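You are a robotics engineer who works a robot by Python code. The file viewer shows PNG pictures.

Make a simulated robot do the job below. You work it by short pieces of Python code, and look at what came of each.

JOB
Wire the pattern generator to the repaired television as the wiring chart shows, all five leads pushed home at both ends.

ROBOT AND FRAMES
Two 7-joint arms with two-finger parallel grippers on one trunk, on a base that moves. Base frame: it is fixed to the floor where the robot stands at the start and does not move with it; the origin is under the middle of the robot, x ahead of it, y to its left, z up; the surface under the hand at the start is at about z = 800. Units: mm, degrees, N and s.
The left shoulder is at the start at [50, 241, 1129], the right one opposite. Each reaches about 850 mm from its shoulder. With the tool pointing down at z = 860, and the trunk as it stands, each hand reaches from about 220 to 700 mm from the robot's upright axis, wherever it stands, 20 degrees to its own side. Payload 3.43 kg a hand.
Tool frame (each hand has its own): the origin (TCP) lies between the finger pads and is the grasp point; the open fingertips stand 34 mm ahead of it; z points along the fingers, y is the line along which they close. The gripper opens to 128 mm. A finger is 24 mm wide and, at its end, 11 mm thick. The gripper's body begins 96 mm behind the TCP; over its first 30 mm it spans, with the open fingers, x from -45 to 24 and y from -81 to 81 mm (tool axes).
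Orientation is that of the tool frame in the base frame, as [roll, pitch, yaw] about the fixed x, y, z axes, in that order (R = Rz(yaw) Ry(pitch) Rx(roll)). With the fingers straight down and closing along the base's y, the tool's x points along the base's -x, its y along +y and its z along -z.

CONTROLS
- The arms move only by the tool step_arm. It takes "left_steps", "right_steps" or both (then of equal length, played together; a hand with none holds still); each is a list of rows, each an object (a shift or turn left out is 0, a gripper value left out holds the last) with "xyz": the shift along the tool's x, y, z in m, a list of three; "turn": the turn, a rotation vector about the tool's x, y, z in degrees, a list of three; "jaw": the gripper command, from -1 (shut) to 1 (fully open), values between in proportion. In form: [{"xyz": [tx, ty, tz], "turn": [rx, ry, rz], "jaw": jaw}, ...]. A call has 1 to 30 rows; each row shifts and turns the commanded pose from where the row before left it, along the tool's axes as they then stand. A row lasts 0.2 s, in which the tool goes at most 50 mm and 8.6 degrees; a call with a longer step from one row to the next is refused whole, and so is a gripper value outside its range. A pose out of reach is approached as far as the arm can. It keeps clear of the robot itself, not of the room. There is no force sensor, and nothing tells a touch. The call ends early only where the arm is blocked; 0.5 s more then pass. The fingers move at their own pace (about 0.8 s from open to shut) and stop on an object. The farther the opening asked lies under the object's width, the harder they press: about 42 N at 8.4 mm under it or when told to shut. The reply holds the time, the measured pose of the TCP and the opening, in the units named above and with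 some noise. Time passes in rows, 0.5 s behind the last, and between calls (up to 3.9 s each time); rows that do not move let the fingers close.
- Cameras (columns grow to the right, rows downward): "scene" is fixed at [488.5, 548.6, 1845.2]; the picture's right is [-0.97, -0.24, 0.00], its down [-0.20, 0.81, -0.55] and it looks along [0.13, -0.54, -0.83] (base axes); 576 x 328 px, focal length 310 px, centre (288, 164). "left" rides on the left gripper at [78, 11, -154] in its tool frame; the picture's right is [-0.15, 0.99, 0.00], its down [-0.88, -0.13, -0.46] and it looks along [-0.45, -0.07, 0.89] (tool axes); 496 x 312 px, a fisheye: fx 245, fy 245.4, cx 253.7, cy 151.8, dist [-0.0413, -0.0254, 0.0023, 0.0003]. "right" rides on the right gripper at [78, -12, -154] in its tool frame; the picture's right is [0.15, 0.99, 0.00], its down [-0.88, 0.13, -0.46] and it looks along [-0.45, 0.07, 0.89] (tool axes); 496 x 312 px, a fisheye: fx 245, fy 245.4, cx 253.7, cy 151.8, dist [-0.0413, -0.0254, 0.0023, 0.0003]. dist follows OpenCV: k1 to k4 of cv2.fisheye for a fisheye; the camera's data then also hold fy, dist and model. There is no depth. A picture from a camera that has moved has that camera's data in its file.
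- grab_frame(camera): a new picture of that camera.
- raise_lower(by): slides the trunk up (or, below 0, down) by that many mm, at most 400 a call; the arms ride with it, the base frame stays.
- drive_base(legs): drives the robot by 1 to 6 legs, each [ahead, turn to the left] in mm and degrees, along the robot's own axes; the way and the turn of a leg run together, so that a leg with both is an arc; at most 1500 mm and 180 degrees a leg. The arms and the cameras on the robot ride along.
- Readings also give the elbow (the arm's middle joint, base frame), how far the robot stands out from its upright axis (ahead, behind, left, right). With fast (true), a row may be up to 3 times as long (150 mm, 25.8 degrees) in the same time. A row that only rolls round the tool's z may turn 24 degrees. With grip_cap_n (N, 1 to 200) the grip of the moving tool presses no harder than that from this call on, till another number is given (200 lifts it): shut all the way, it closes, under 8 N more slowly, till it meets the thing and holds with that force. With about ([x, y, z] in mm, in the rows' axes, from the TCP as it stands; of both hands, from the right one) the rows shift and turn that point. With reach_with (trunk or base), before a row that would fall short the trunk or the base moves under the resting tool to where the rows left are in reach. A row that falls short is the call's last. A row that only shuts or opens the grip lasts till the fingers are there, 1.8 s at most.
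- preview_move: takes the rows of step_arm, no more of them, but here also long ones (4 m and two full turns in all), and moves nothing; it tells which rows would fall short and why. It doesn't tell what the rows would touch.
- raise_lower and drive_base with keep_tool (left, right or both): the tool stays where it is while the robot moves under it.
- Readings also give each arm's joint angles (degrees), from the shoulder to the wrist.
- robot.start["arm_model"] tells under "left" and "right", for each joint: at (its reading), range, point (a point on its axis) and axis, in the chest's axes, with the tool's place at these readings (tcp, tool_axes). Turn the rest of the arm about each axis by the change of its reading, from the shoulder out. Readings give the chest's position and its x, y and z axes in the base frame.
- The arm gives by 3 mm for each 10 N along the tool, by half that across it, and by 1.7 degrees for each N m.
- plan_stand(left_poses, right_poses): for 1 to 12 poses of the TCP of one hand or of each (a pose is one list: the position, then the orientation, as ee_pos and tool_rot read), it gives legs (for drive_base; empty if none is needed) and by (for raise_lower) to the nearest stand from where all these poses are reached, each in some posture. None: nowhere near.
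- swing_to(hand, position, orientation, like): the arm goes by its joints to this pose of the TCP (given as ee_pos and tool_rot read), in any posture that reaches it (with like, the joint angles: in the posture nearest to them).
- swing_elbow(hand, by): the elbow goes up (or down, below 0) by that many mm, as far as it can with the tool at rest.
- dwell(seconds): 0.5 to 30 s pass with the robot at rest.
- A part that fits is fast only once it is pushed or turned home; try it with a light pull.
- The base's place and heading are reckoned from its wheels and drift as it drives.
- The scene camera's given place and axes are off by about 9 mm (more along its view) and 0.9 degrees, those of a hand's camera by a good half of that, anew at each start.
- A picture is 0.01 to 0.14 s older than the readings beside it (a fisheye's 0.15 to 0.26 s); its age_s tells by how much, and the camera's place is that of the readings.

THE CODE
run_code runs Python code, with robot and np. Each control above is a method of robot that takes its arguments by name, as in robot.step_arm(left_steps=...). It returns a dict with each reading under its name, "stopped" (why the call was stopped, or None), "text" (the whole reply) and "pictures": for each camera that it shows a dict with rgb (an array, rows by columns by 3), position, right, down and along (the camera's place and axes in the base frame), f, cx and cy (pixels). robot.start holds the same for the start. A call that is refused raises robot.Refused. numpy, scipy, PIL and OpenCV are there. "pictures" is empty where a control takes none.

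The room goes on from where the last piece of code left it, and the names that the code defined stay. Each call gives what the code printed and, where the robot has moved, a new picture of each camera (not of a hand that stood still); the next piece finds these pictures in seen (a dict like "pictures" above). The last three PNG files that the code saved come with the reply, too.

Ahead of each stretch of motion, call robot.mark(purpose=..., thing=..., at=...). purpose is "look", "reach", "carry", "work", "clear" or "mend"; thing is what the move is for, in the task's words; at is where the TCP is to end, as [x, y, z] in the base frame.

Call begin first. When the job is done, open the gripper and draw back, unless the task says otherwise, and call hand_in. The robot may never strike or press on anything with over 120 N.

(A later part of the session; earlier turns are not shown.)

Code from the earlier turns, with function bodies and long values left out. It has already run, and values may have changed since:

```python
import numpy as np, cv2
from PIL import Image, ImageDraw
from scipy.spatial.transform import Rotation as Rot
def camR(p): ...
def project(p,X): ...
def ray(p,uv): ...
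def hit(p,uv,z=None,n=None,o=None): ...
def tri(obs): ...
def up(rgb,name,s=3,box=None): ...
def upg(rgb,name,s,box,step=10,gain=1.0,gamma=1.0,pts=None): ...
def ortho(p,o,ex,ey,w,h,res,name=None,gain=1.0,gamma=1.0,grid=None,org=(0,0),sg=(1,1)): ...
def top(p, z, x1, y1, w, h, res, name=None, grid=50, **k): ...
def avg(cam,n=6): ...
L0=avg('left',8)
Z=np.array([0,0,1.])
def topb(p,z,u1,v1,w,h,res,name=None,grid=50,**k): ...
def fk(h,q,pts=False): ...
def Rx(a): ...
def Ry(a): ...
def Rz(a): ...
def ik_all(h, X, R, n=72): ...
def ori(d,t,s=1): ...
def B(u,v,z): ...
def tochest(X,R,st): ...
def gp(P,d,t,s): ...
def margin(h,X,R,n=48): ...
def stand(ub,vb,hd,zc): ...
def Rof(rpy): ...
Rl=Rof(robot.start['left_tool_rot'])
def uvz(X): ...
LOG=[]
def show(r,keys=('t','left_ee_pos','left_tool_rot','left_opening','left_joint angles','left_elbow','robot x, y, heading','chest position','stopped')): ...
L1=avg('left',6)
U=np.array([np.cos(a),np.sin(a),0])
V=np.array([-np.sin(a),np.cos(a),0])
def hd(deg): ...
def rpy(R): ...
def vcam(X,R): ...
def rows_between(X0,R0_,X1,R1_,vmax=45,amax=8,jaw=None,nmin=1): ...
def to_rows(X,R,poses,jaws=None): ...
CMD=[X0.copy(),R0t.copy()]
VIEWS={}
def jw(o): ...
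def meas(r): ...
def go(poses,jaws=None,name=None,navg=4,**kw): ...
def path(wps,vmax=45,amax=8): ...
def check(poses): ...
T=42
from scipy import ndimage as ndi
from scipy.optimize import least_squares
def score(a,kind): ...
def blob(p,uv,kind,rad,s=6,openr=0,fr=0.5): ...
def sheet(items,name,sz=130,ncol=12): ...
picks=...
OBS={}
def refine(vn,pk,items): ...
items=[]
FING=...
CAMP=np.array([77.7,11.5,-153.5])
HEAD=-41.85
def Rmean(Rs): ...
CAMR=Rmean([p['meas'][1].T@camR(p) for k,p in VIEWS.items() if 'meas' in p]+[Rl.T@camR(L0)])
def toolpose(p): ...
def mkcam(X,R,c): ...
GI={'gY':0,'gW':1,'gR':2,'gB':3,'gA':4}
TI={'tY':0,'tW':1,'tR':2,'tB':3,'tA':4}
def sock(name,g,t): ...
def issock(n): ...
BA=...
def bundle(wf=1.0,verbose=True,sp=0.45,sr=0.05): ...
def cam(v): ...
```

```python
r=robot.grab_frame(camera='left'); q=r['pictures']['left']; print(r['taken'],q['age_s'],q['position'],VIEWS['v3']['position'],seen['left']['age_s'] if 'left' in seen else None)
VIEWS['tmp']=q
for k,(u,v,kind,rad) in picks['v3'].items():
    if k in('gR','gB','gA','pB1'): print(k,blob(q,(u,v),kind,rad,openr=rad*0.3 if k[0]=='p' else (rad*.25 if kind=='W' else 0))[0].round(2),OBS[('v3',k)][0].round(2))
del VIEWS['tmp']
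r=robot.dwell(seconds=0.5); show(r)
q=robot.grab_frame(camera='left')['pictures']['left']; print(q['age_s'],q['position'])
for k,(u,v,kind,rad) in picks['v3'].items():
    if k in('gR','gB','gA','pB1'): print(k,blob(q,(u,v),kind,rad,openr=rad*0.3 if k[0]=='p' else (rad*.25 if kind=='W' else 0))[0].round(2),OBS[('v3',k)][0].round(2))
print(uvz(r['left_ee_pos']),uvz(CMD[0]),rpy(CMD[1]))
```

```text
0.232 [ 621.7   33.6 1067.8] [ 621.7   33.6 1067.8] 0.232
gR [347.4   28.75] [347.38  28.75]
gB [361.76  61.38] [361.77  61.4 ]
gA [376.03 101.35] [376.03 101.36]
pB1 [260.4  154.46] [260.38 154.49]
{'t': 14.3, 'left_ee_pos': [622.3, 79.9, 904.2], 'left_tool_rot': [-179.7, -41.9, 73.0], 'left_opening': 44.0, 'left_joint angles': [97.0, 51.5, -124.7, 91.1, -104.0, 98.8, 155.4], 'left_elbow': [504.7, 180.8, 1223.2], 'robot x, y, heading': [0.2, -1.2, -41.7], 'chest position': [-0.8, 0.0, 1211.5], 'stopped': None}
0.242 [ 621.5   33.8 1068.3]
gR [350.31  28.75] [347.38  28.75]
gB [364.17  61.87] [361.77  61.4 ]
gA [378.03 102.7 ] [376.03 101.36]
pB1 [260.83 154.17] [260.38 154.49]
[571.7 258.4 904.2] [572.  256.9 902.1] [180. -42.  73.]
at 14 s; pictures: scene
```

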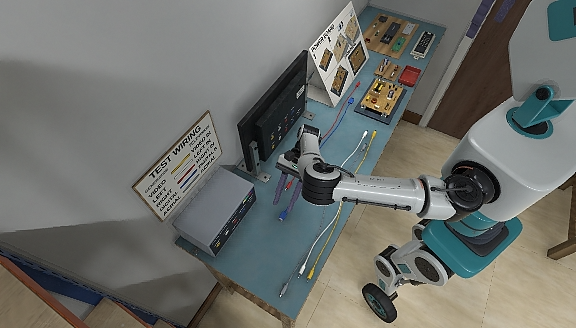

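```python
def snap(name,r,navg=4):
    p=avg('left',navg); p['cmd']=(CMD[0].copy(),CMD[1].copy()); p['meas']=meas(r); p['open']=r['left_opening']; p['q']=r['left_joint angles']; p['chest']=r['chest position']
    p['tool']=toolpose(p); VIEWS[name]=p; return p
snap('v3',r,6)
items=[]; 
for k in list(OBS):
    if k[0]=='v3': del OBS[k]
refine('v3',{'gR':(350.3,28.8,'R',11),'gB':(364.2,61.8,'B',15),'gA':(378,102.7,'W',13),'pB1':(260.8,154.2,'B',20)},items)
import inspect
LOOSE={'v1','v2'}
def bundle(wf=1.0,verbose=True,sp=0.45,sr=0.05):
    vs=[v for v in VIEWS if any(k[0]==v for k in OBS)]
    names=sorted({k[1] for k in OBS if not issock(k[1])}); names=[n for n in names if sum(k[1]==n for k in OBS)>1]
    for n in names:
        if n not in BA['pts']: BA['pts'][n]=tri([(cam(k[0]),o[0]) for k,o in OBS.items() if k[1]==n])[0]
    x0=np.concatenate([BA['c'],BA['g'],BA['t'],BA['f']]+[BA['pts'][n] for n in names]+[BA['dv'].get(v,np.zeros(6)) for v in vs])
    byv={v:[(k[1],o) for k,o in OBS.items() if k[0]==v and (issock(k[1]) or k[1] in names)] for v in vs}
    def unpack(x):
        i=21+3*len(names)
        return x[:6],x[6:11],x[11:17],x[17:21],{n:x[21+3*j:24+3*j] for j,n in enumerate(names)},{v:x[i+6*j:i+6*j+6] for j,v in enumerate(vs)}
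    cache={}
    def res(x,det=False):
        c,g,t,f,pts,dv=unpack(x); out=[c[:3]/8,c[3:]/0.7,[(f[0]-34)/(0.7 if wf else 20),(f[1]-12)/0.7,f[2]/(0.7 if wf else 20),(f[3]-1)/2]]; D={}
        key0=x[:21+3*len(names)].tobytes()
        for v in vs:
            d=dv[v]; key=(key0,v,d.tobytes())
            if key not in cache or det:
                X,R=VIEWS[v]['tool']; cm=mkcam(X+d[:3],Rot.from_rotvec(d[3:],degrees=True).as_matrix()@R,c)
                L=v in LOOSE
                Pn=np.array([sock(n,g,t) if issock(n) else pts[n] for n,o in byv[v]]).reshape(-1,3)
                e=project(cm,Pn)-np.array([o[0] for n,o in byv[v]]).reshape(-1,2)
                cache[key]=np.concatenate([d[:3]/(4 if L else sp),d[3:]/(np.array([.3,.3,3]) if L else sr),(e/np.array([o[1] for n,o in byv[v]])[:,None]).ravel()])
                D[v]={n:e[j].round(1).tolist() for j,(n,o) in enumerate(byv[v])}
            out.append(cache[key])
        cm=mkcam(np.zeros(3),np.eye(3),c)
        for o,px in FING.items():
            Pn=np.array([[f[2]+sx*f[1],sy*(o/2+f[3]),f[0]] for sy in(-1,1) for sx in(1,-1)])
            e=project(cm,Pn)-np.array(px); out.append(e.ravel()/0.6); D[o]=e.round(1).tolist()
        return D if det else np.concatenate(out)
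    s=least_squares(res,x0,loss='soft_l1',f_scale=2,x_scale='jac',max_nfev=25,ftol=1e-5)
    BA['c'],BA['g'],BA['t'],BA['f'],pts,dv=unpack(s.x); BA['pts'].update(pts); BA['dv'].update(dv)
    sd=np.sqrt(np.diag(np.linalg.pinv(s.jac.T@s.jac)))
    print('cost',round(s.cost,1),'n',len(s.fun))
    for k,a_,b_ in(('c',0,6),('g',6,11),('t',11,17),('f',17,21)): print(k,BA[k].round(2).tolist(),'+-',sd[a_:b_].round(2).tolist())
    if verbose:
        print({n:uvz(BA['pts'][n]).tolist() for n in names}); 
        for v in vs[-8:]: print(v,BA['dv'][v].round(2))
        if verbose>1:
            for k,v in res(s.x,True).items():
                if k in vs[-verbose:]: print(k,v)
    for v in vs:
        X,R=VIEWS[v]['tool']; d=BA['dv'][v]; VIEWS[v]['tool2']=(X+d[:3],Rot.from_rotvec(d[3:],degrees=True).as_matrix()@R)
np.set_printoptions(suppress=True,linewidth=200)
bundle(0,1); bundle(1,4)
a=topb(cam('v3'),810,600,330,90,60,0.1,None,grid=10,gamma=0.7); b=topb(cam('v2'),810,600,330,90,60,0.1,None,grid=10,gamma=0.7)
Image.fromarray(np.hstack([a,b])).save('a.png')
ortho(cam('v3'),B(BA['g'][0],460,900),-V,-Z,200,100,0.15,'b.png',gamma=0.7,grid=10,org=(460,900),sg=(-1,-1))
```

```text
cost 22.5 n 168
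c [-8.61, -0.49, 10.48, 0.24, 0.1, 0.56] +- [2.57, 0.53, 2.76, 0.15, 0.2, 0.16]
g [692.36, 395.97, 855.82, -0.82, 48.05] +- [1.15, 2.27, 3.18, 0.24, 0.33]
t [726.29, -19.72, 895.54, -0.89, 50.13, 55.17] +- [1.99, 1.4, 3.28, 0.25, 0.26, 0.46]
f [31.66, 11.2, 1.46, 0.65] +- [3.21, 0.16, 2.21, 0.32]
{'b2': [707.5, -209.2, 808.2], 'pB1': [570.6, 277.5, 809.9], 'pB2': [583.5, -380.8, 811.2], 's1l': [741.0, 170.5, 880.7], 's1u': [742.0, 170.6, 979.6], 's2l': [734.9, -209.8, 880.9]}
v1 [ 0.02 -0.63  0.42 -0.04 -0.01 -0.01]
v2 [-1.82 -7.28 -0.05 -0.01 -0.08 -3.16]
v3 [-0.01  0.11 -0.02  0.   -0.   -0.  ]
L1 [ 0.04 -0.03  0.01 -0.01 -0.   -0.  ]
cost 22.8 n 168
c [-10.05, -0.57, 12.2, 0.23, 0.18, 0.5] +- [1.08, 0.41, 1.31, 0.1, 0.15, 0.14]
g [692.36, 396.32, 853.93, -0.8, 48.07] +- [1.09, 1.64, 2.0, 0.23, 0.32]
t [726.37, -19.35, 893.81, -0.86, 50.11, 55.11] +- [1.98, 0.9, 2.38, 0.24, 0.25, 0.44]
f [33.92, 11.23, 0.07, 0.74] +- [0.68, 0.16, 0.65, 0.3]
{'b2': [707.5, -208.5, 806.7], 'pB1': [570.7, 277.8, 808.0], 'pB2': [583.8, -379.9, 809.8], 's1l': [741.1, 170.8, 878.9], 's1u': [742.0, 170.9, 977.8], 's2l': [734.9, -209.1, 879.5]}
v1 [-0.23 -0.23  0.65  0.03  0.02 -0.02]
v2 [-2.11 -7.22  0.18 -0.02 -0.04 -3.17]
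v3 [ 0.02  0.06 -0.01  0.   -0.   -0.  ]
L1 [ 0.01  0.01 -0.   -0.    0.    0.  ]
v1 {'gY': [-0.1, -0.1], 'gW': [0.1, 0.1], 'gR': [0.1, 0.0], 'gB': [-0.2, -0.0], 'gA': [0.2, -0.1], 's1u': [0.0, 0.0], 's1l': [0.0, 0.0], 'tYu': [-0.0, -0.1], 'tY': [-0.0, -0.0], 'tWu': [0.0, 0.0], 'tW': [-0.0, 0.1], 'tRu': [-0.0, -0.1], 'tR': [0.1, -0.2], 'tBu': [0.0, 0.1], 'tB': [0.1, 0.2], 'tA': [-0.3, -0.2], 'b2': [0.0, -0.0], 's2l': [0.0, -0.0], 'pB2': [-0.0, 0.0]}
v2 {'gY': [-0.1, -0.1], 'gW': [0.1, 0.2], 'gR': [0.0, -0.1], 'gB': [-0.1, -0.0], 'gA': [0.2, -0.1], 's1u': [0.0, -0.0], 's1l': [0.0, -0.0], 'tY': [0.0, -0.1], 'tYu': [0.0, 0.0], 'tWu': [-0.0, 0.0], 'tRu': [-0.0, -0.0], 'pB1': [-0.1, 0.2]}
v3 {'gR': [0.1, 0.0], 'gB': [-0.1, -0.1], 'gA': [-0.0, 0.1], 'pB1': [0.1, 0.0]}
L1 {'gY': [0.1, -0.0], 'gW': [-0.0, -0.1], 'gR': [-0.1, 0.1], 'gB': [-0.1, 0.0], 'gA': [0.2, 0.6], 'tW': [-0.1, -0.1], 'tWu': [0.0, -0.2], 'tR': [0.1, 0.1], 'tRu': [0.0, 0.1], 'tB': [-0.0, -0.2], 'tBu': [0.0, 0.0], 'tA': [-0.1, 1.1], 'b2': [-0.0, -0.0], 's2l': [-0.0, -0.0], 'pB1': [0.3, -0.1], 'pB2': [-0.0, 0.1]}
at 14 s; pictures: a.png, b.png
```

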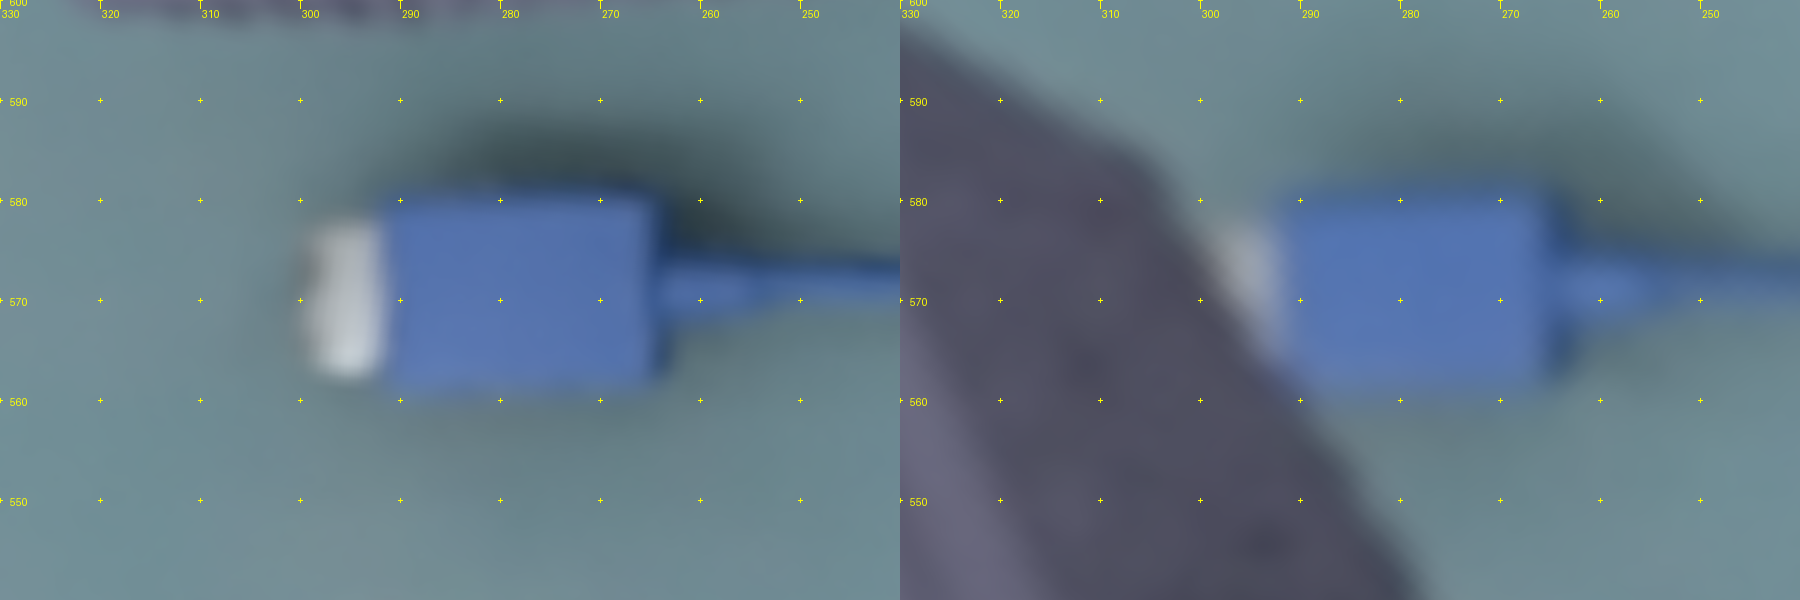

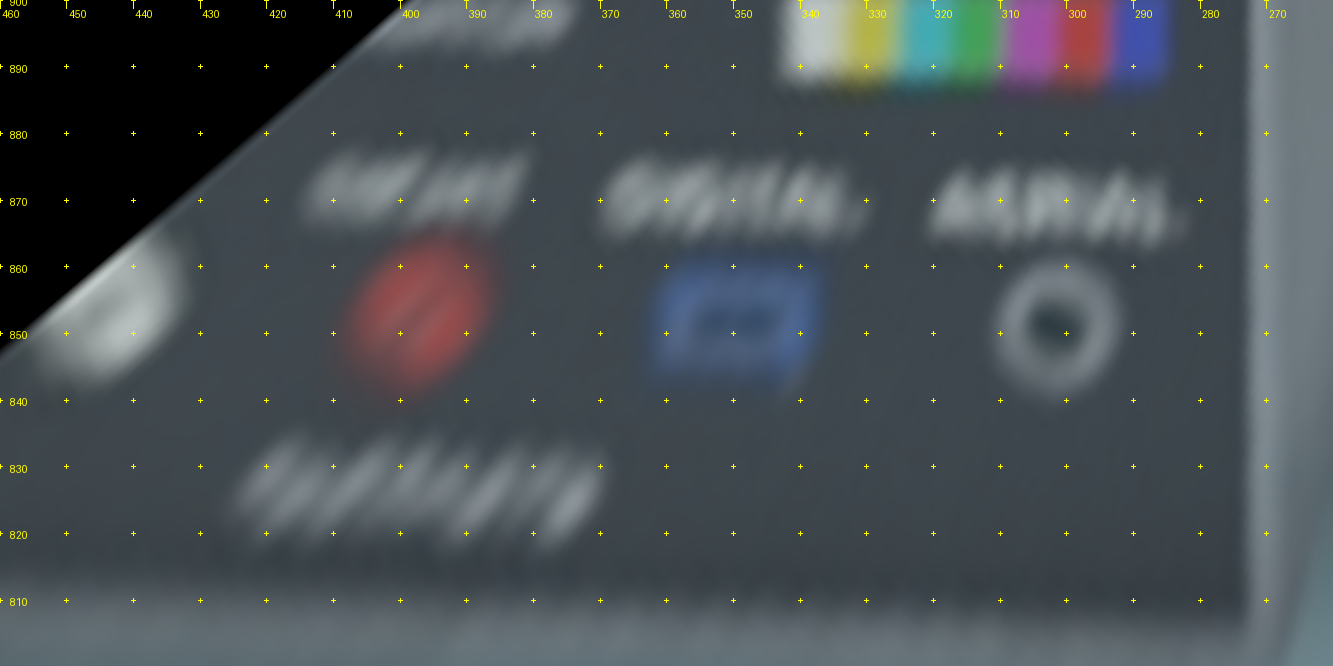

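```python
def smooth(wps,vmax=45,amax=8,ease=True):
    # flowing path through (near) the waypoints, eased at both ends
    pts=[(CMD[0],CMD[1])]+list(wps); dense=[pts[0]]; 
    for (Xa,Ra),(Xb,Rb) in zip(pts[:-1],pts[1:]): dense+=rows_between(Xa,Ra,Xb,Rb,vmax/10,amax/10)
    n=len(dense); X=np.array([d[0] for d in dense]); Q=Rot.from_matrix(np.array([d[1] for d in dense])).as_quat()
    for i in range(1,n):
        if Q[i]@Q[i-1]<0: Q[i]=-Q[i]
    w=min(16,n) if ease else 1
    Xp=np.vstack([np.repeat(X[:1],w-1,0),X,np.repeat(X[-1:],w-1,0)]); Qp=np.vstack([np.repeat(Q[:1],w-1,0),Q,np.repeat(Q[-1:],w-1,0)])
    k=np.ones(w)/w; Xs=np.stack([np.convolve(Xp[:,j],k,'valid') for j in range(3)],1); Qs=np.stack([np.convolve(Qp[:,j],k,'valid') for j in range(4)],1)
    m=len(Xs)-1; nr=int(np.ceil(m/10)); idx=np.linspace(0,m,nr+1)[1:]
    out=[]
    for t in idx:
        i=min(int(t),m-1); f=t-i; out.append((Xs[i]*(1-f)+Xs[i+1]*f,Rot.from_quat(Qs[i]*(1-f)+Qs[i+1]*f).as_matrix()))
    out[-1]=(np.array(wps[-1][0],float),wps[-1][1]); return out
def go(poses,jaws=None,name=None,navg=4,rest=1,**kw):
    poses=list(poses)
    if jaws is None: jaws=[None]*len(poses)
    elif not isinstance(jaws,list): jaws=[jaws]+[None]*(len(poses)-1)
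    if name: poses+=[poses[-1]]*rest; jaws=jaws+[None]*rest
    for i in range(0,len(poses),30):
        ps=poses[i:i+30]
        r=robot.step_arm(left_steps=to_rows(CMD[0],CMD[1],ps,jaws[i:i+30]),**kw)
        CMD[0],CMD[1]=ps[-1][0].copy(),ps[-1][1].copy()
        LOG.append({**{k:v for k,v in r.items() if k!='pictures'},'cmd':(CMD[0].copy(),CMD[1].copy())})
        if r['stopped']: print('STOPPED',r['text']); break
    if name: X,R=snap(name,r,navg)['tool']
    else: X,R=meas(r)
    dR=Rot.from_matrix(R@CMD[1].T).as_rotvec(degrees=True)
    print(name,'t',r['t'],'tcp',uvz(X),'err',uvz(X-CMD[0]),'rot err',uvz(dR),'open',r['left_opening'],'q',np.round(r['left_joint angles']).astype(int),'chest z',r['chest position'][2])
    return r
def grasp_pose(F,h,sb,za,t):
    R=ori(hd(h),t); apex=np.array([F[0],F[1],za])-hd(h)*sb
    return apex-R@np.array([-12,0,34.]),R
print('err now',uvz(VIEWS['v3']['tool'][0]-CMD[0]),uvz(Rot.from_matrix(VIEWS['v3']['tool'][1]@CMD[1].T).as_rotvec(degrees=True)))
Xg,Rg=grasp_pose(B(570.3,292,0),91.5,20.5,801.5,42)
poses=smooth([(Xg+B(0,-1.4,16),Rg)],vmax=25)
if check(poses):
    r=go(poses,jw(36),'v4')
    up(VIEWS['v4']['rgb'],'a.png',3)
    topb(cam('v4'),810,600,330,90,60,0.1,'b.png',grid=10,gamma=0.7)
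```

```text
err now [-0.2  1.3  1.6] [-0.1  0.2  0.1]
v4 t 15.7 tcp [571.3 255.8 851.5] err [ 0.1 -0.5  0.7] rot err [ 0.   0.4 -0.1] open 35.8 q [  91   48 -126   85 -104   93  158] chest z 1208.6
at 16 s; pictures: scene, left, a.png, b.png
```

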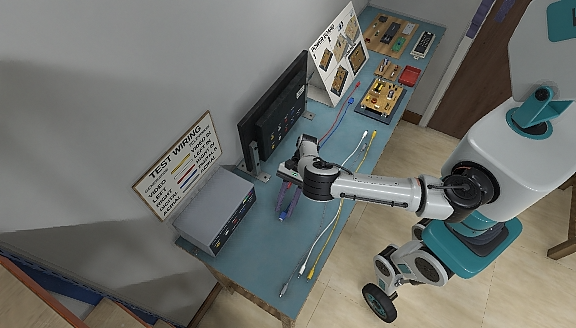

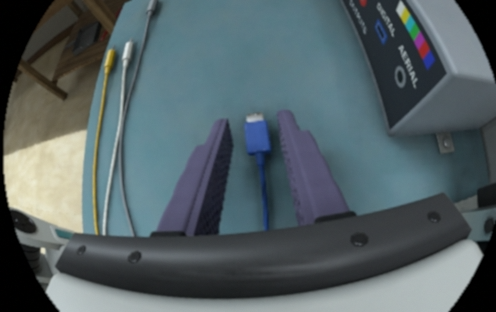

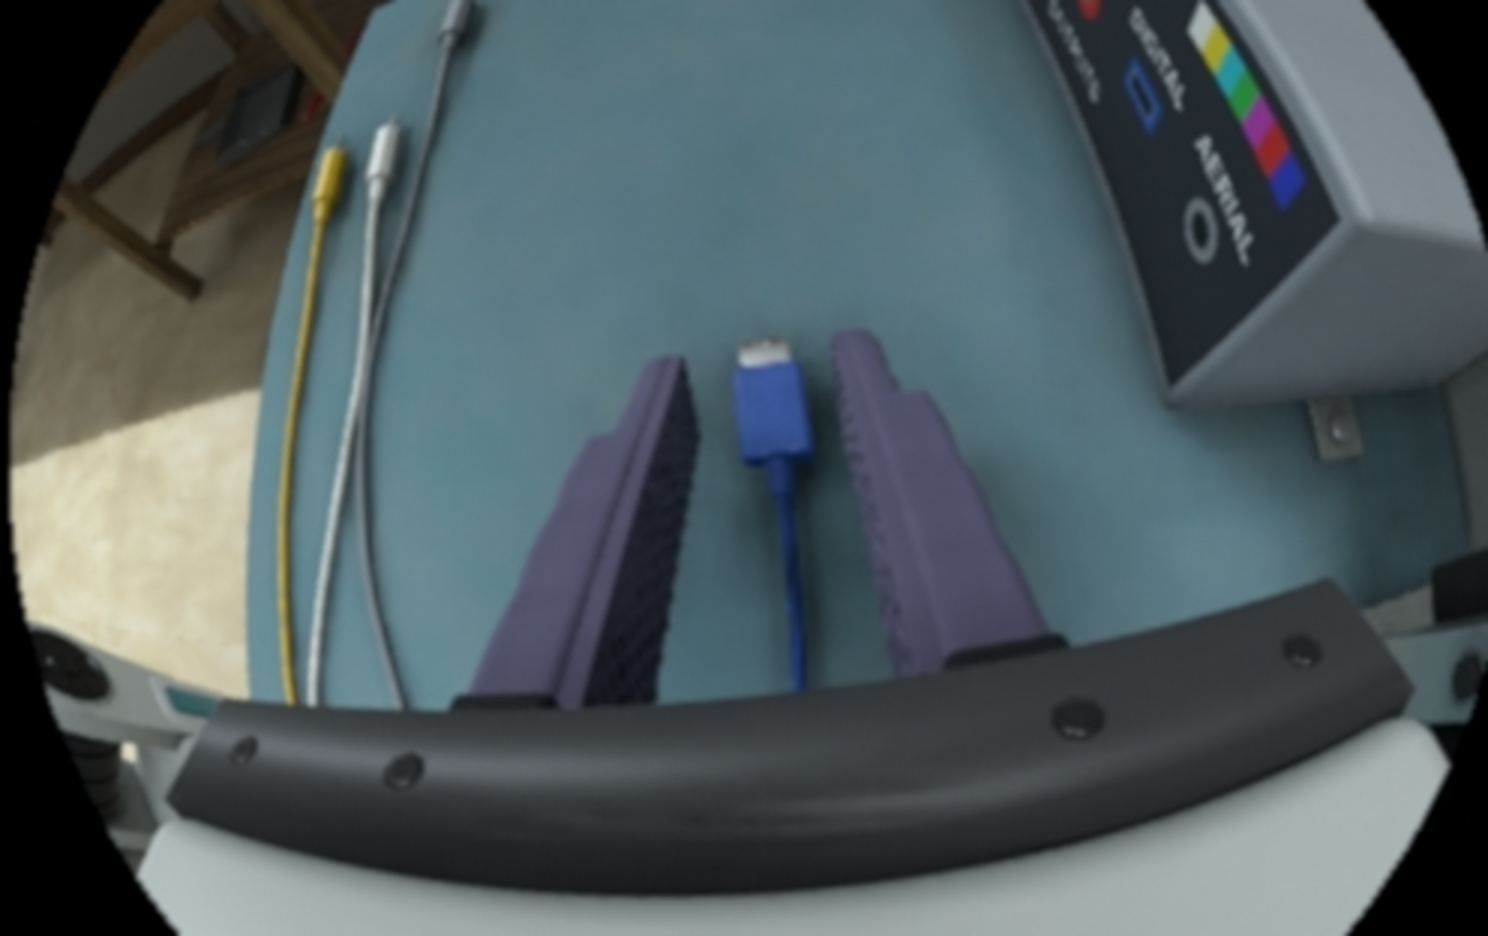

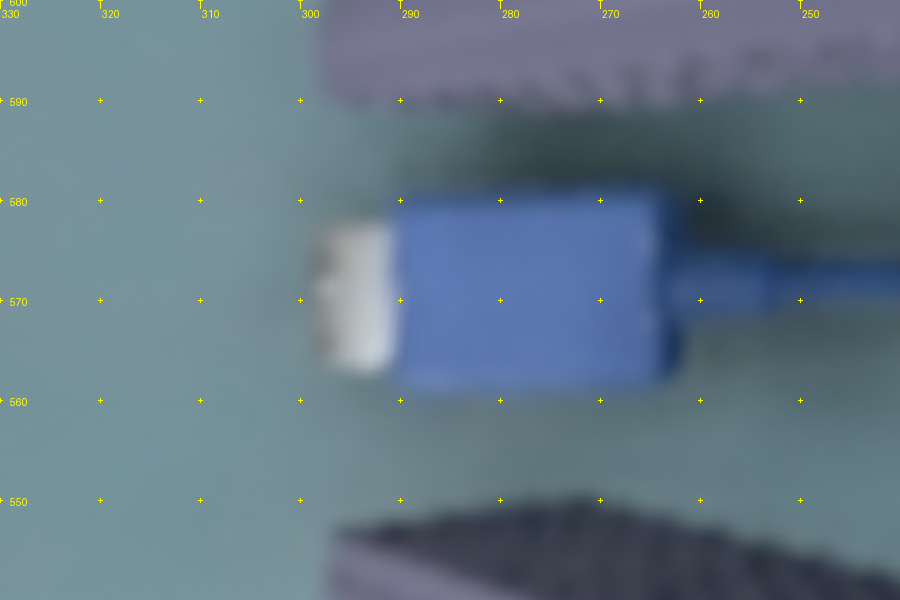

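```python
KIND={'Y':'Y','W':'W','R':'R','B':'B','A':'W'}
def auto(vn,names,items,shift=(0,0)):
    c=cam(vn)
    for n in names:
        X=sock(n,BA['g'],BA['t']); uv=project(c,X)+shift
        w={'B':13.5}.get(n[1],10.5); rad=max(np.linalg.norm(project(c,X+V*w)-uv+shift),np.linalg.norm(project(c,X+Z*9)-uv+shift))+3.5
        kind=KIND[n[1]]
        cc,o=blob(VIEWS[vn],uv,kind,rad,openr=rad*0.2 if kind=='W' else 0,fr=0.3 if n[1]=='A' else (0.4 if n[1]=='B' else 0.5))
        if cc is None: items.append((vn+' '+n+' none',o)); continue
        items.append((vn+' '+n+' %.1f %.1f'%tuple(cc-uv),o)); OBS[(vn,n)]=(cc,0.2)
items=[]; auto('v4',['gB','gA'],items); refine('v4',{'pB1':(257.5,137,'B',24)},items); sheet(items,'a.png',ncol=6,sz=200)
bundle(1,2)
def cable_u(c,kind,z,vs,u0,hw=9):
    us=np.arange(-hw,hw,0.2); out=[]
    for v,uc in zip(vs,u0):
        Xs=(uc+us)[:,None]*U+v*V+Z*z; uv=project(c,Xs).astype(np.float32)
        a=cv2.remap(np.asarray(c['rgb'],np.float32),uv[None,:,0],uv[None,:,1],cv2.INTER_CUBIC)[0]; s=score(a,kind); s=s-(s[:5].mean()+s[-5:].mean())/2
        w=np.clip(s-0.4*s.max(),0,None); out.append(uc+(w@us)/w.sum())
    return np.array(out)
vs=np.arange(290,380,5.)
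for z in(799,802,805):
    print(z,{v:round(cable_u(cam(v),'Y',z,vs,np.full(len(vs),386.),12).mean(),2) for v in('L1','v2','v3','v4')})
vs=np.arange(-30,60,5.)
for z in(799,802,805):
    print(z,{v:round(cable_u(cam(v),'R',z,vs,np.full(len(vs),610.),16).mean(),2) for v in('L1','v1')})
```

```text
cost 24.2 n 180
c [-9.88, -0.55, 12.32, 0.24, 0.16, 0.48] +- [1.07, 0.4, 1.29, 0.1, 0.14, 0.14]
g [692.95, 397.07, 852.54, -0.79, 48.25] +- [0.93, 1.43, 1.71, 0.23, 0.29]
t [726.55, -19.37, 893.48, -0.85, 50.1, 55.1] +- [1.92, 0.88, 2.32, 0.24, 0.25, 0.44]
f [33.98, 11.23, 0.18, 0.73] +- [0.68, 0.16, 0.66, 0.29]
{'b2': [707.9, -208.7, 806.2], 'pB1': [570.7, 277.6, 808.3], 'pB2': [584.1, -380.3, 809.3], 's1l': [741.3, 170.7, 878.4], 's1u': [742.2, 170.9, 977.4], 's2l': [735.2, -209.2, 879.0]}
v1 [-0.1  -0.3   0.2   0.01  0.02 -0.04]
v2 [-2.03 -7.44 -0.13  0.   -0.02 -3.19]
v3 [-0.03 -0.19 -0.25 -0.    0.01 -0.01]
L1 [-0.03 -0.   -0.01 -0.    0.01  0.  ]
v4 [ 0.09  0.27  0.26  0.   -0.01  0.01]
L1 {'gY': [0.1, -0.1], 'gW': [-0.0, -0.1], 'gR': [-0.1, 0.1], 'gB': [-0.1, 0.0], 'gA': [0.1, 0.6], 'tW': [-0.1, -0.0], 'tWu': [0.0, -0.1], 'tR': [0.1, 0.1], 'tRu': [0.0, 0.1], 'tB': [-0.0, -0.2], 'tBu': [0.0, 0.0], 'tA': [-0.1, 1.0], 'b2': [-0.0, -0.0], 's2l': [-0.0, -0.0], 'pB1': [0.4, -0.1], 'pB2': [-0.0, 0.1]}
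v4 {'gB': [-0.0, -0.1], 'gA': [-0.0, 0.0], 'pB1': [0.1, 0.1]}
799 {'L1': np.float64(389.67), 'v2': np.float64(386.28), 'v3': np.float64(386.38), 'v4': np.float64(385.87)}
802 {'L1': np.float64(389.05), 'v2': np.float64(387.32), 'v3': np.float64(388.67), 'v4': np.float64(388.75)}
805 {'L1': np.float64(388.43), 'v2': np.float64(388.27), 'v3': np.float64(390.95), 'v4': np.float64(391.61)}
799 {'L1': np.float64(618.77), 'v1': np.float64(617.88)}
802 {'L1': np.float64(617.09), 'v1': np.float64(617.25)}
805 {'L1': np.float64(615.41), 'v1': np.float64(616.61)}
at 16 s; pictures: a.png
```

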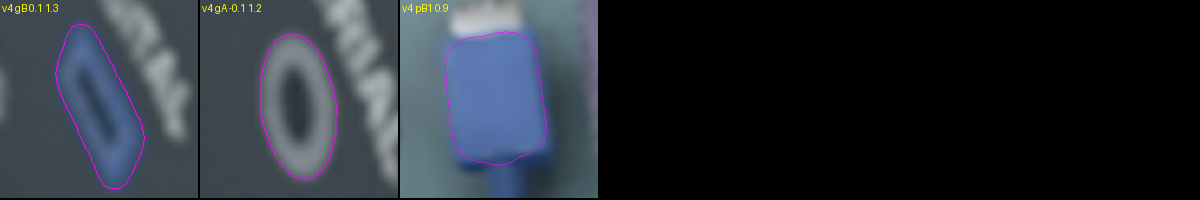

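```python
Xg,Rg=grasp_pose(B(570.5,291.0,0),91.5,20.5,801.0,42)
robot.mark(purpose='reach',thing='blue lead, generator end',at=Xg.round().tolist())
poses=smooth([(Xg,Rg)],vmax=12)
r=go(poses+[poses[-1]],[None]*len(poses)+[-1.0],'v5',rest=1)
up(VIEWS['v5']['rgb'],'a.png',3)
topb(cam('v5'),810,600,330,90,60,0.1,'b.png',grid=10,gamma=0.7)
```

```text
v5 t 17.4 tcp [571.5 256.4 834.7] err [ 0.1 -0.3  0.4] rot err [-0.3  0.1 -0.1] open 18.5 q [  88   47 -126   84 -105   91  158] chest z 1208.6
at 17 s; pictures: scene, left, a.png, b.png
```

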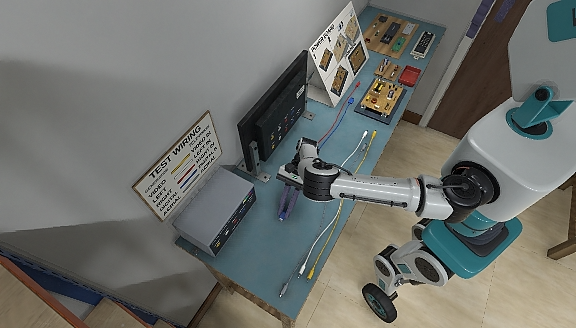

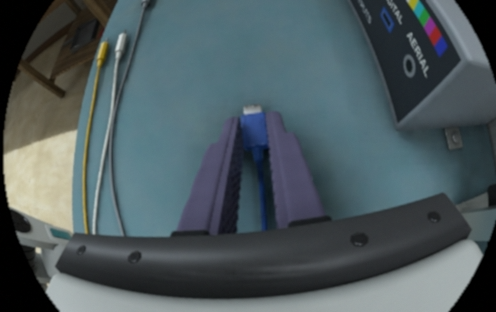

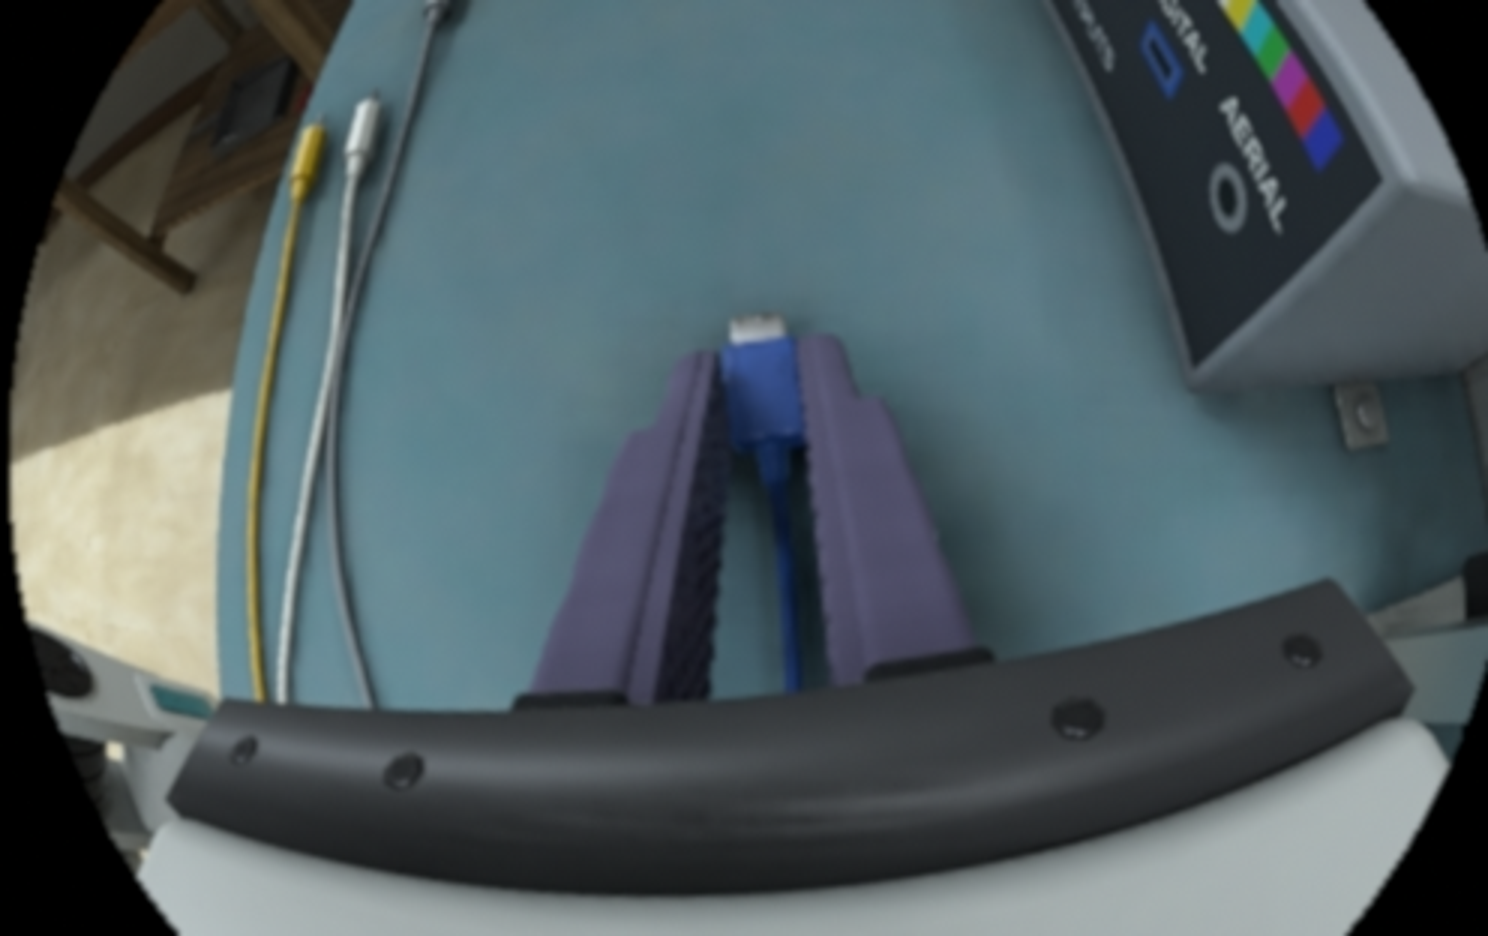

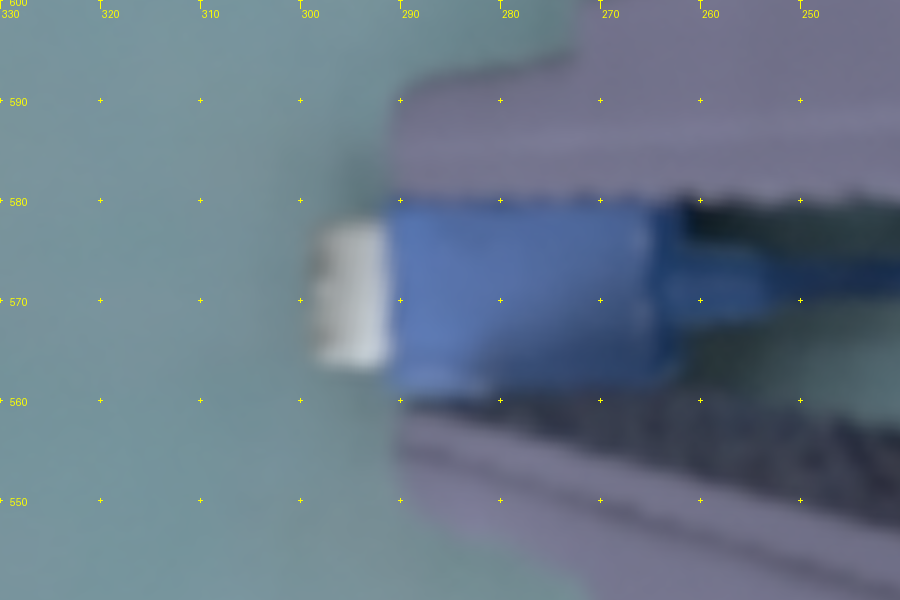

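```python
items=[]; auto('v5',['gB','gA'],items); bundle(1,0)
Xt,Rt=VIEWS['v5']['tool2']
c=cam('v5'); uvF=project(VIEWS['v5'].get('c0') or mkcam(*VIEWS['v5']['tool'],BA['c']),B(570.6,291.2,810))
Fw=hit(c,uvF,z=811); Fw[2]=805.5
FT=Rt.T@(Fw-Xt); print('F',uvz(Fw),'FT',FT.round(2),uvF)
def plug_pose(F,h,t=None):
    R=ori(hd(h),T if t is None else t); return np.asarray(F)-R@FT,R
S=sock('gB',BA['g'],BA['t']); HS=-0.82; N=hd(HS)
robot.mark(purpose='carry',thing='blue lead to generator DIGITAL',at=plug_pose(S-N*14,HS)[0].round().tolist())
poses=smooth([plug_pose(Fw+Z*25,88),plug_pose(S-N*55+Z*3,HS)],vmax=35)
if check(poses):
    r=go(poses,None,'v6'); up(VIEWS['v6']['rgb'],'a.png',3)
    items=[]; auto('v6',['gY','gW','gR','gB','gA'],items); sheet(items,'b.png',ncol=6,sz=200)
```

```text
cost 25.4 n 190
c [-9.92, -0.61, 12.53, 0.23, 0.14, 0.47] +- [1.05, 0.4, 1.28, 0.1, 0.14, 0.14]
g [693.04, 396.9, 852.68, -0.77, 48.18] +- [0.86, 1.34, 1.58, 0.22, 0.27]
t [726.88, -19.38, 893.27, -0.84, 50.13, 55.13] +- [1.9, 0.88, 2.3, 0.23, 0.25, 0.44]
f [34.01, 11.22, 0.17, 0.69] +- [0.67, 0.16, 0.65, 0.29]
F [570.2 290.7 805.5] FT [ 6.34  0.09 44.39] [252.2799707  113.25811126]
v6 t 20.7 tcp [602.1 350.8 883.9] err [-0.9  0.7 -0.6] rot err [-0.2 -0.1  0.1] open 18.5 q [  91  104 -120  114 -147   35   67] chest z 1210.1
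at 21 s; pictures: scene, left, a.png, b.png
```

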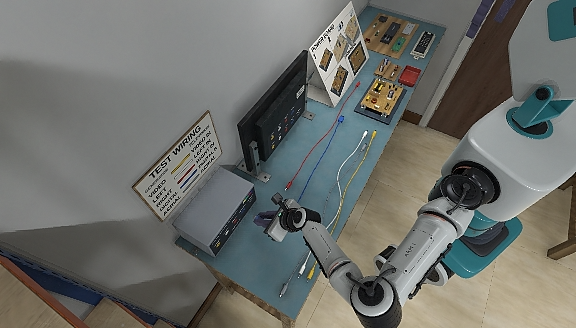

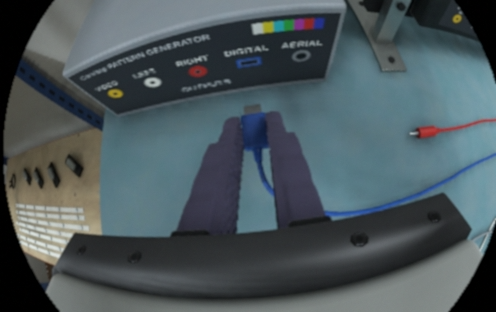

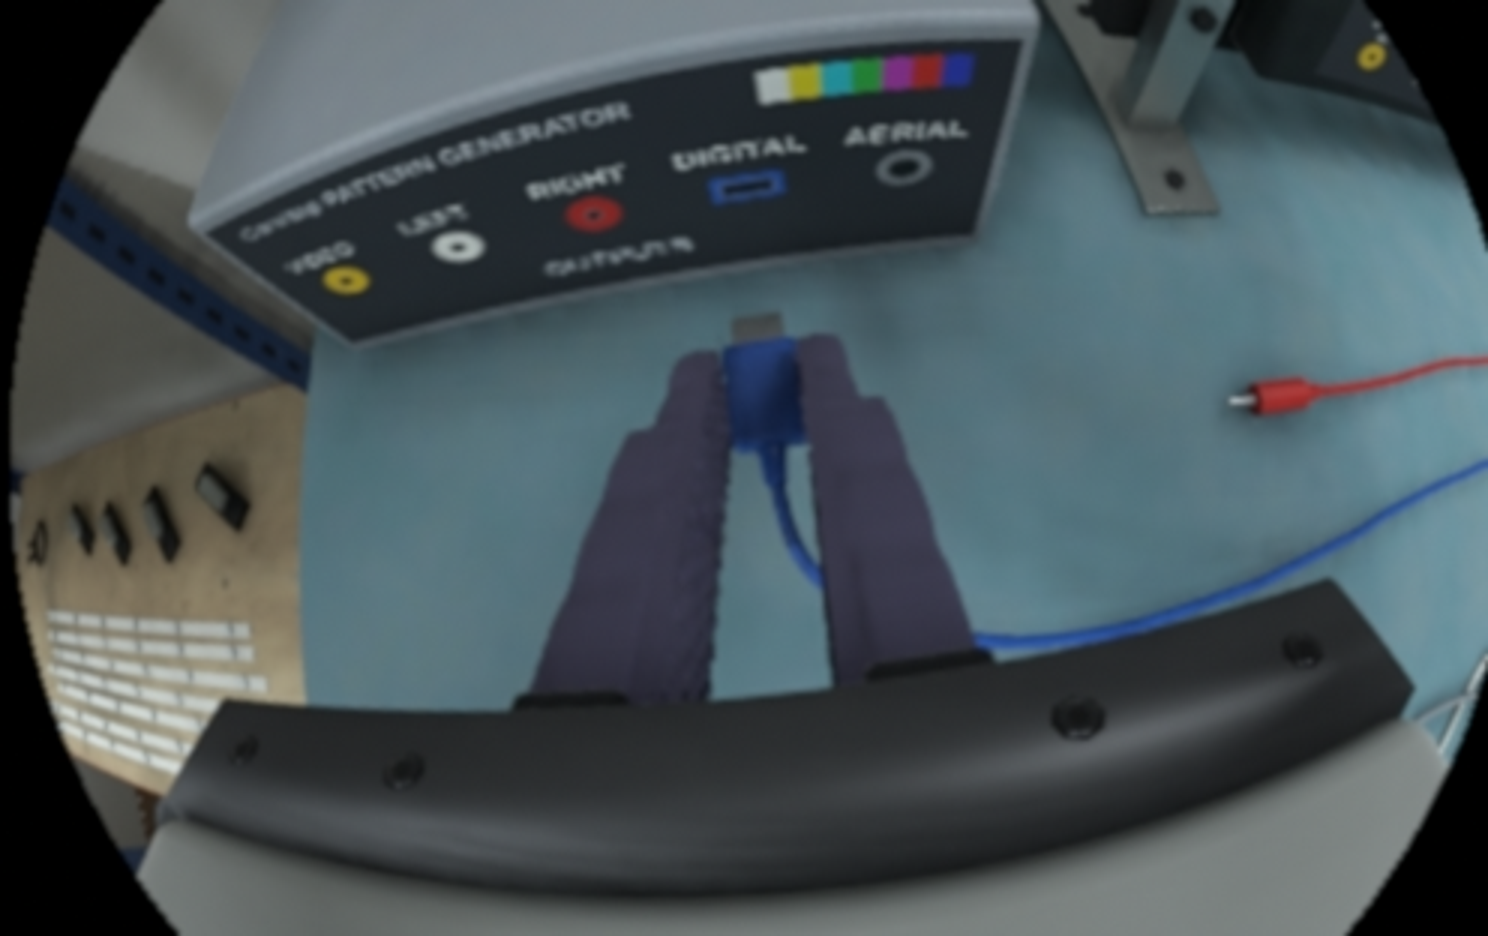

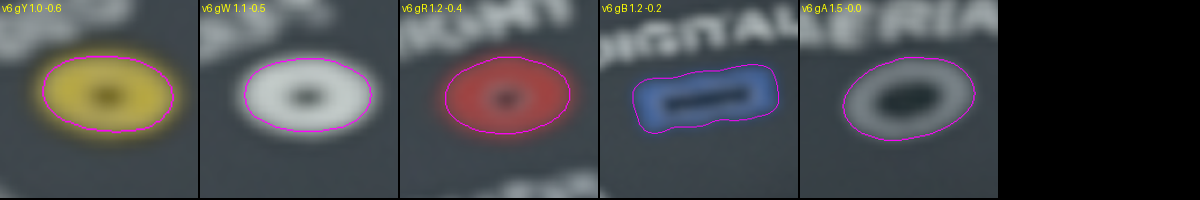

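```python
items=[]
refine('v6',{'b1':(391.3,59.7,'K',6),'s1l':(400.5,6.3,'K',6),'tY':(457,18.3,'Y',8)},items)
def pfeat(vn,n,X,kind,rad,items,sig=0.3,fr=0.5):
    uv=project(cam(vn),X); c,o=blob(VIEWS[vn],uv,kind,rad,fr=fr)
    if c is not None: OBS[(vn,n)]=(c,sig); items.append((vn+' '+n+' %.1f %.1f'%tuple(c-uv),o))
bundle(1,0)
XY=hit(cam('v6'),(268.3,26.5),n=N,o=S); XB=hit(cam('v6'),(319,22.7),n=N,o=S); print(uvz(XY),uvz(XB))
for vn,rad in(('v2',5),('v3',9),('v4',11),('v6',10)):
    pfeat(vn,'cY',XY,'Y',rad,items)
for vn,rad in(('v2',5),('v3',9),('v4',11),('v5',12),('v6',10)):
    pfeat(vn,'cB',XB,'B',rad,items,fr=0.55)
sheet(items,'a.png')
bundle(1,3)
ims=[upg(VIEWS[k]['rgb'],None,10,(225,95,285,165),gamma=0.7) for k in('v5','v6')]
Image.fromarray(np.hstack(ims)).save('b.png')
ortho(cam('v6'),B(BA['g'][0],510,905),-hd(90+HS),-Z,240,110,0.16,'c.png',gamma=0.7)
```

```text
cost 27.7 n 214
c [-10.53, -0.52, 12.34, 0.24, 0.26, 0.54] +- [0.98, 0.28, 0.93, 0.08, 0.12, 0.13]
g [692.71, 395.82, 853.21, -0.93, 48.07] +- [0.6, 0.56, 1.26, 0.18, 0.2]
t [725.27, -19.93, 893.87, -0.98, 50.03, 55.03] +- [1.01, 0.58, 1.24, 0.21, 0.15, 0.33]
f [33.88, 11.2, -0.05, 0.68] +- [0.62, 0.15, 0.57, 0.25]
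[692.1 327.3 896. ] [691.5 286.9 895.7]
cost 28.7 n 232
c [-10.51, -0.56, 12.43, 0.24, 0.24, 0.52] +- [0.96, 0.28, 0.92, 0.08, 0.12, 0.12]
g [692.69, 395.84, 853.18, -0.92, 48.06] +- [0.59, 0.56, 1.24, 0.18, 0.2]
t [725.41, -19.87, 893.9, -0.95, 50.03, 55.03] +- [0.98, 0.57, 1.23, 0.2, 0.15, 0.32]
f [33.89, 11.2, -0.06, 0.67] +- [0.62, 0.15, 0.57, 0.25]
{'b1': [713.7, 170.4, 805.0], 'b2': [706.2, -208.6, 807.2], 'cB': [690.8, 287.3, 896.5], 'cY': [691.4, 328.0, 896.6], 'pB1': [570.7, 277.4, 808.0], 'pB2': [582.4, -379.4, 810.4], 's1l': [740.8, 170.0, 878.4], 's1u': [741.5, 170.1, 977.7], 's2l': [733.4, -209.2, 879.8]}
v1 [-0.74 -0.45  0.59 -0.    0.09 -0.13]
v2 [-2.3  -7.64  0.35 -0.08  0.06 -3.31]
v3 [ 0.05 -0.4  -0.29 -0.    0.01 -0.03]
L1 [ 0.02 -0.09 -0.07 -0.    0.   -0.03]
v4 [ 0.2   0.17  0.45 -0.   -0.02  0.01]
v5 [-0.44  0.17 -0.22  0.    0.    0.01]
v6 [ 0.17  0.21  0.15 -0.01  0.    0.04]
v4 {'gB': [0.0, -0.1], 'gA': [0.0, 0.0], 'pB1': [0.1, 0.2], 'cY': [-0.0, -0.1], 'cB': [-0.1, -0.0]}
v5 {'gB': [-0.0, -0.1], 'gA': [-0.1, 0.1], 'cB': [-0.1, 0.1]}
v6 {'gY': [-0.1, 0.0], 'gW': [-0.0, 0.0], 'gR': [0.0, 0.1], 'gB': [0.1, -0.0], 'gA': [-0.1, 0.0], 'b1': [-0.0, -0.0], 's1l': [0.0, -0.0], 'tY': [-0.0, -0.1], 'cY': [-0.0, -0.0], 'cB': [0.0, -0.1]}
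at 21 s; pictures: a.png, b.png, c.png
```

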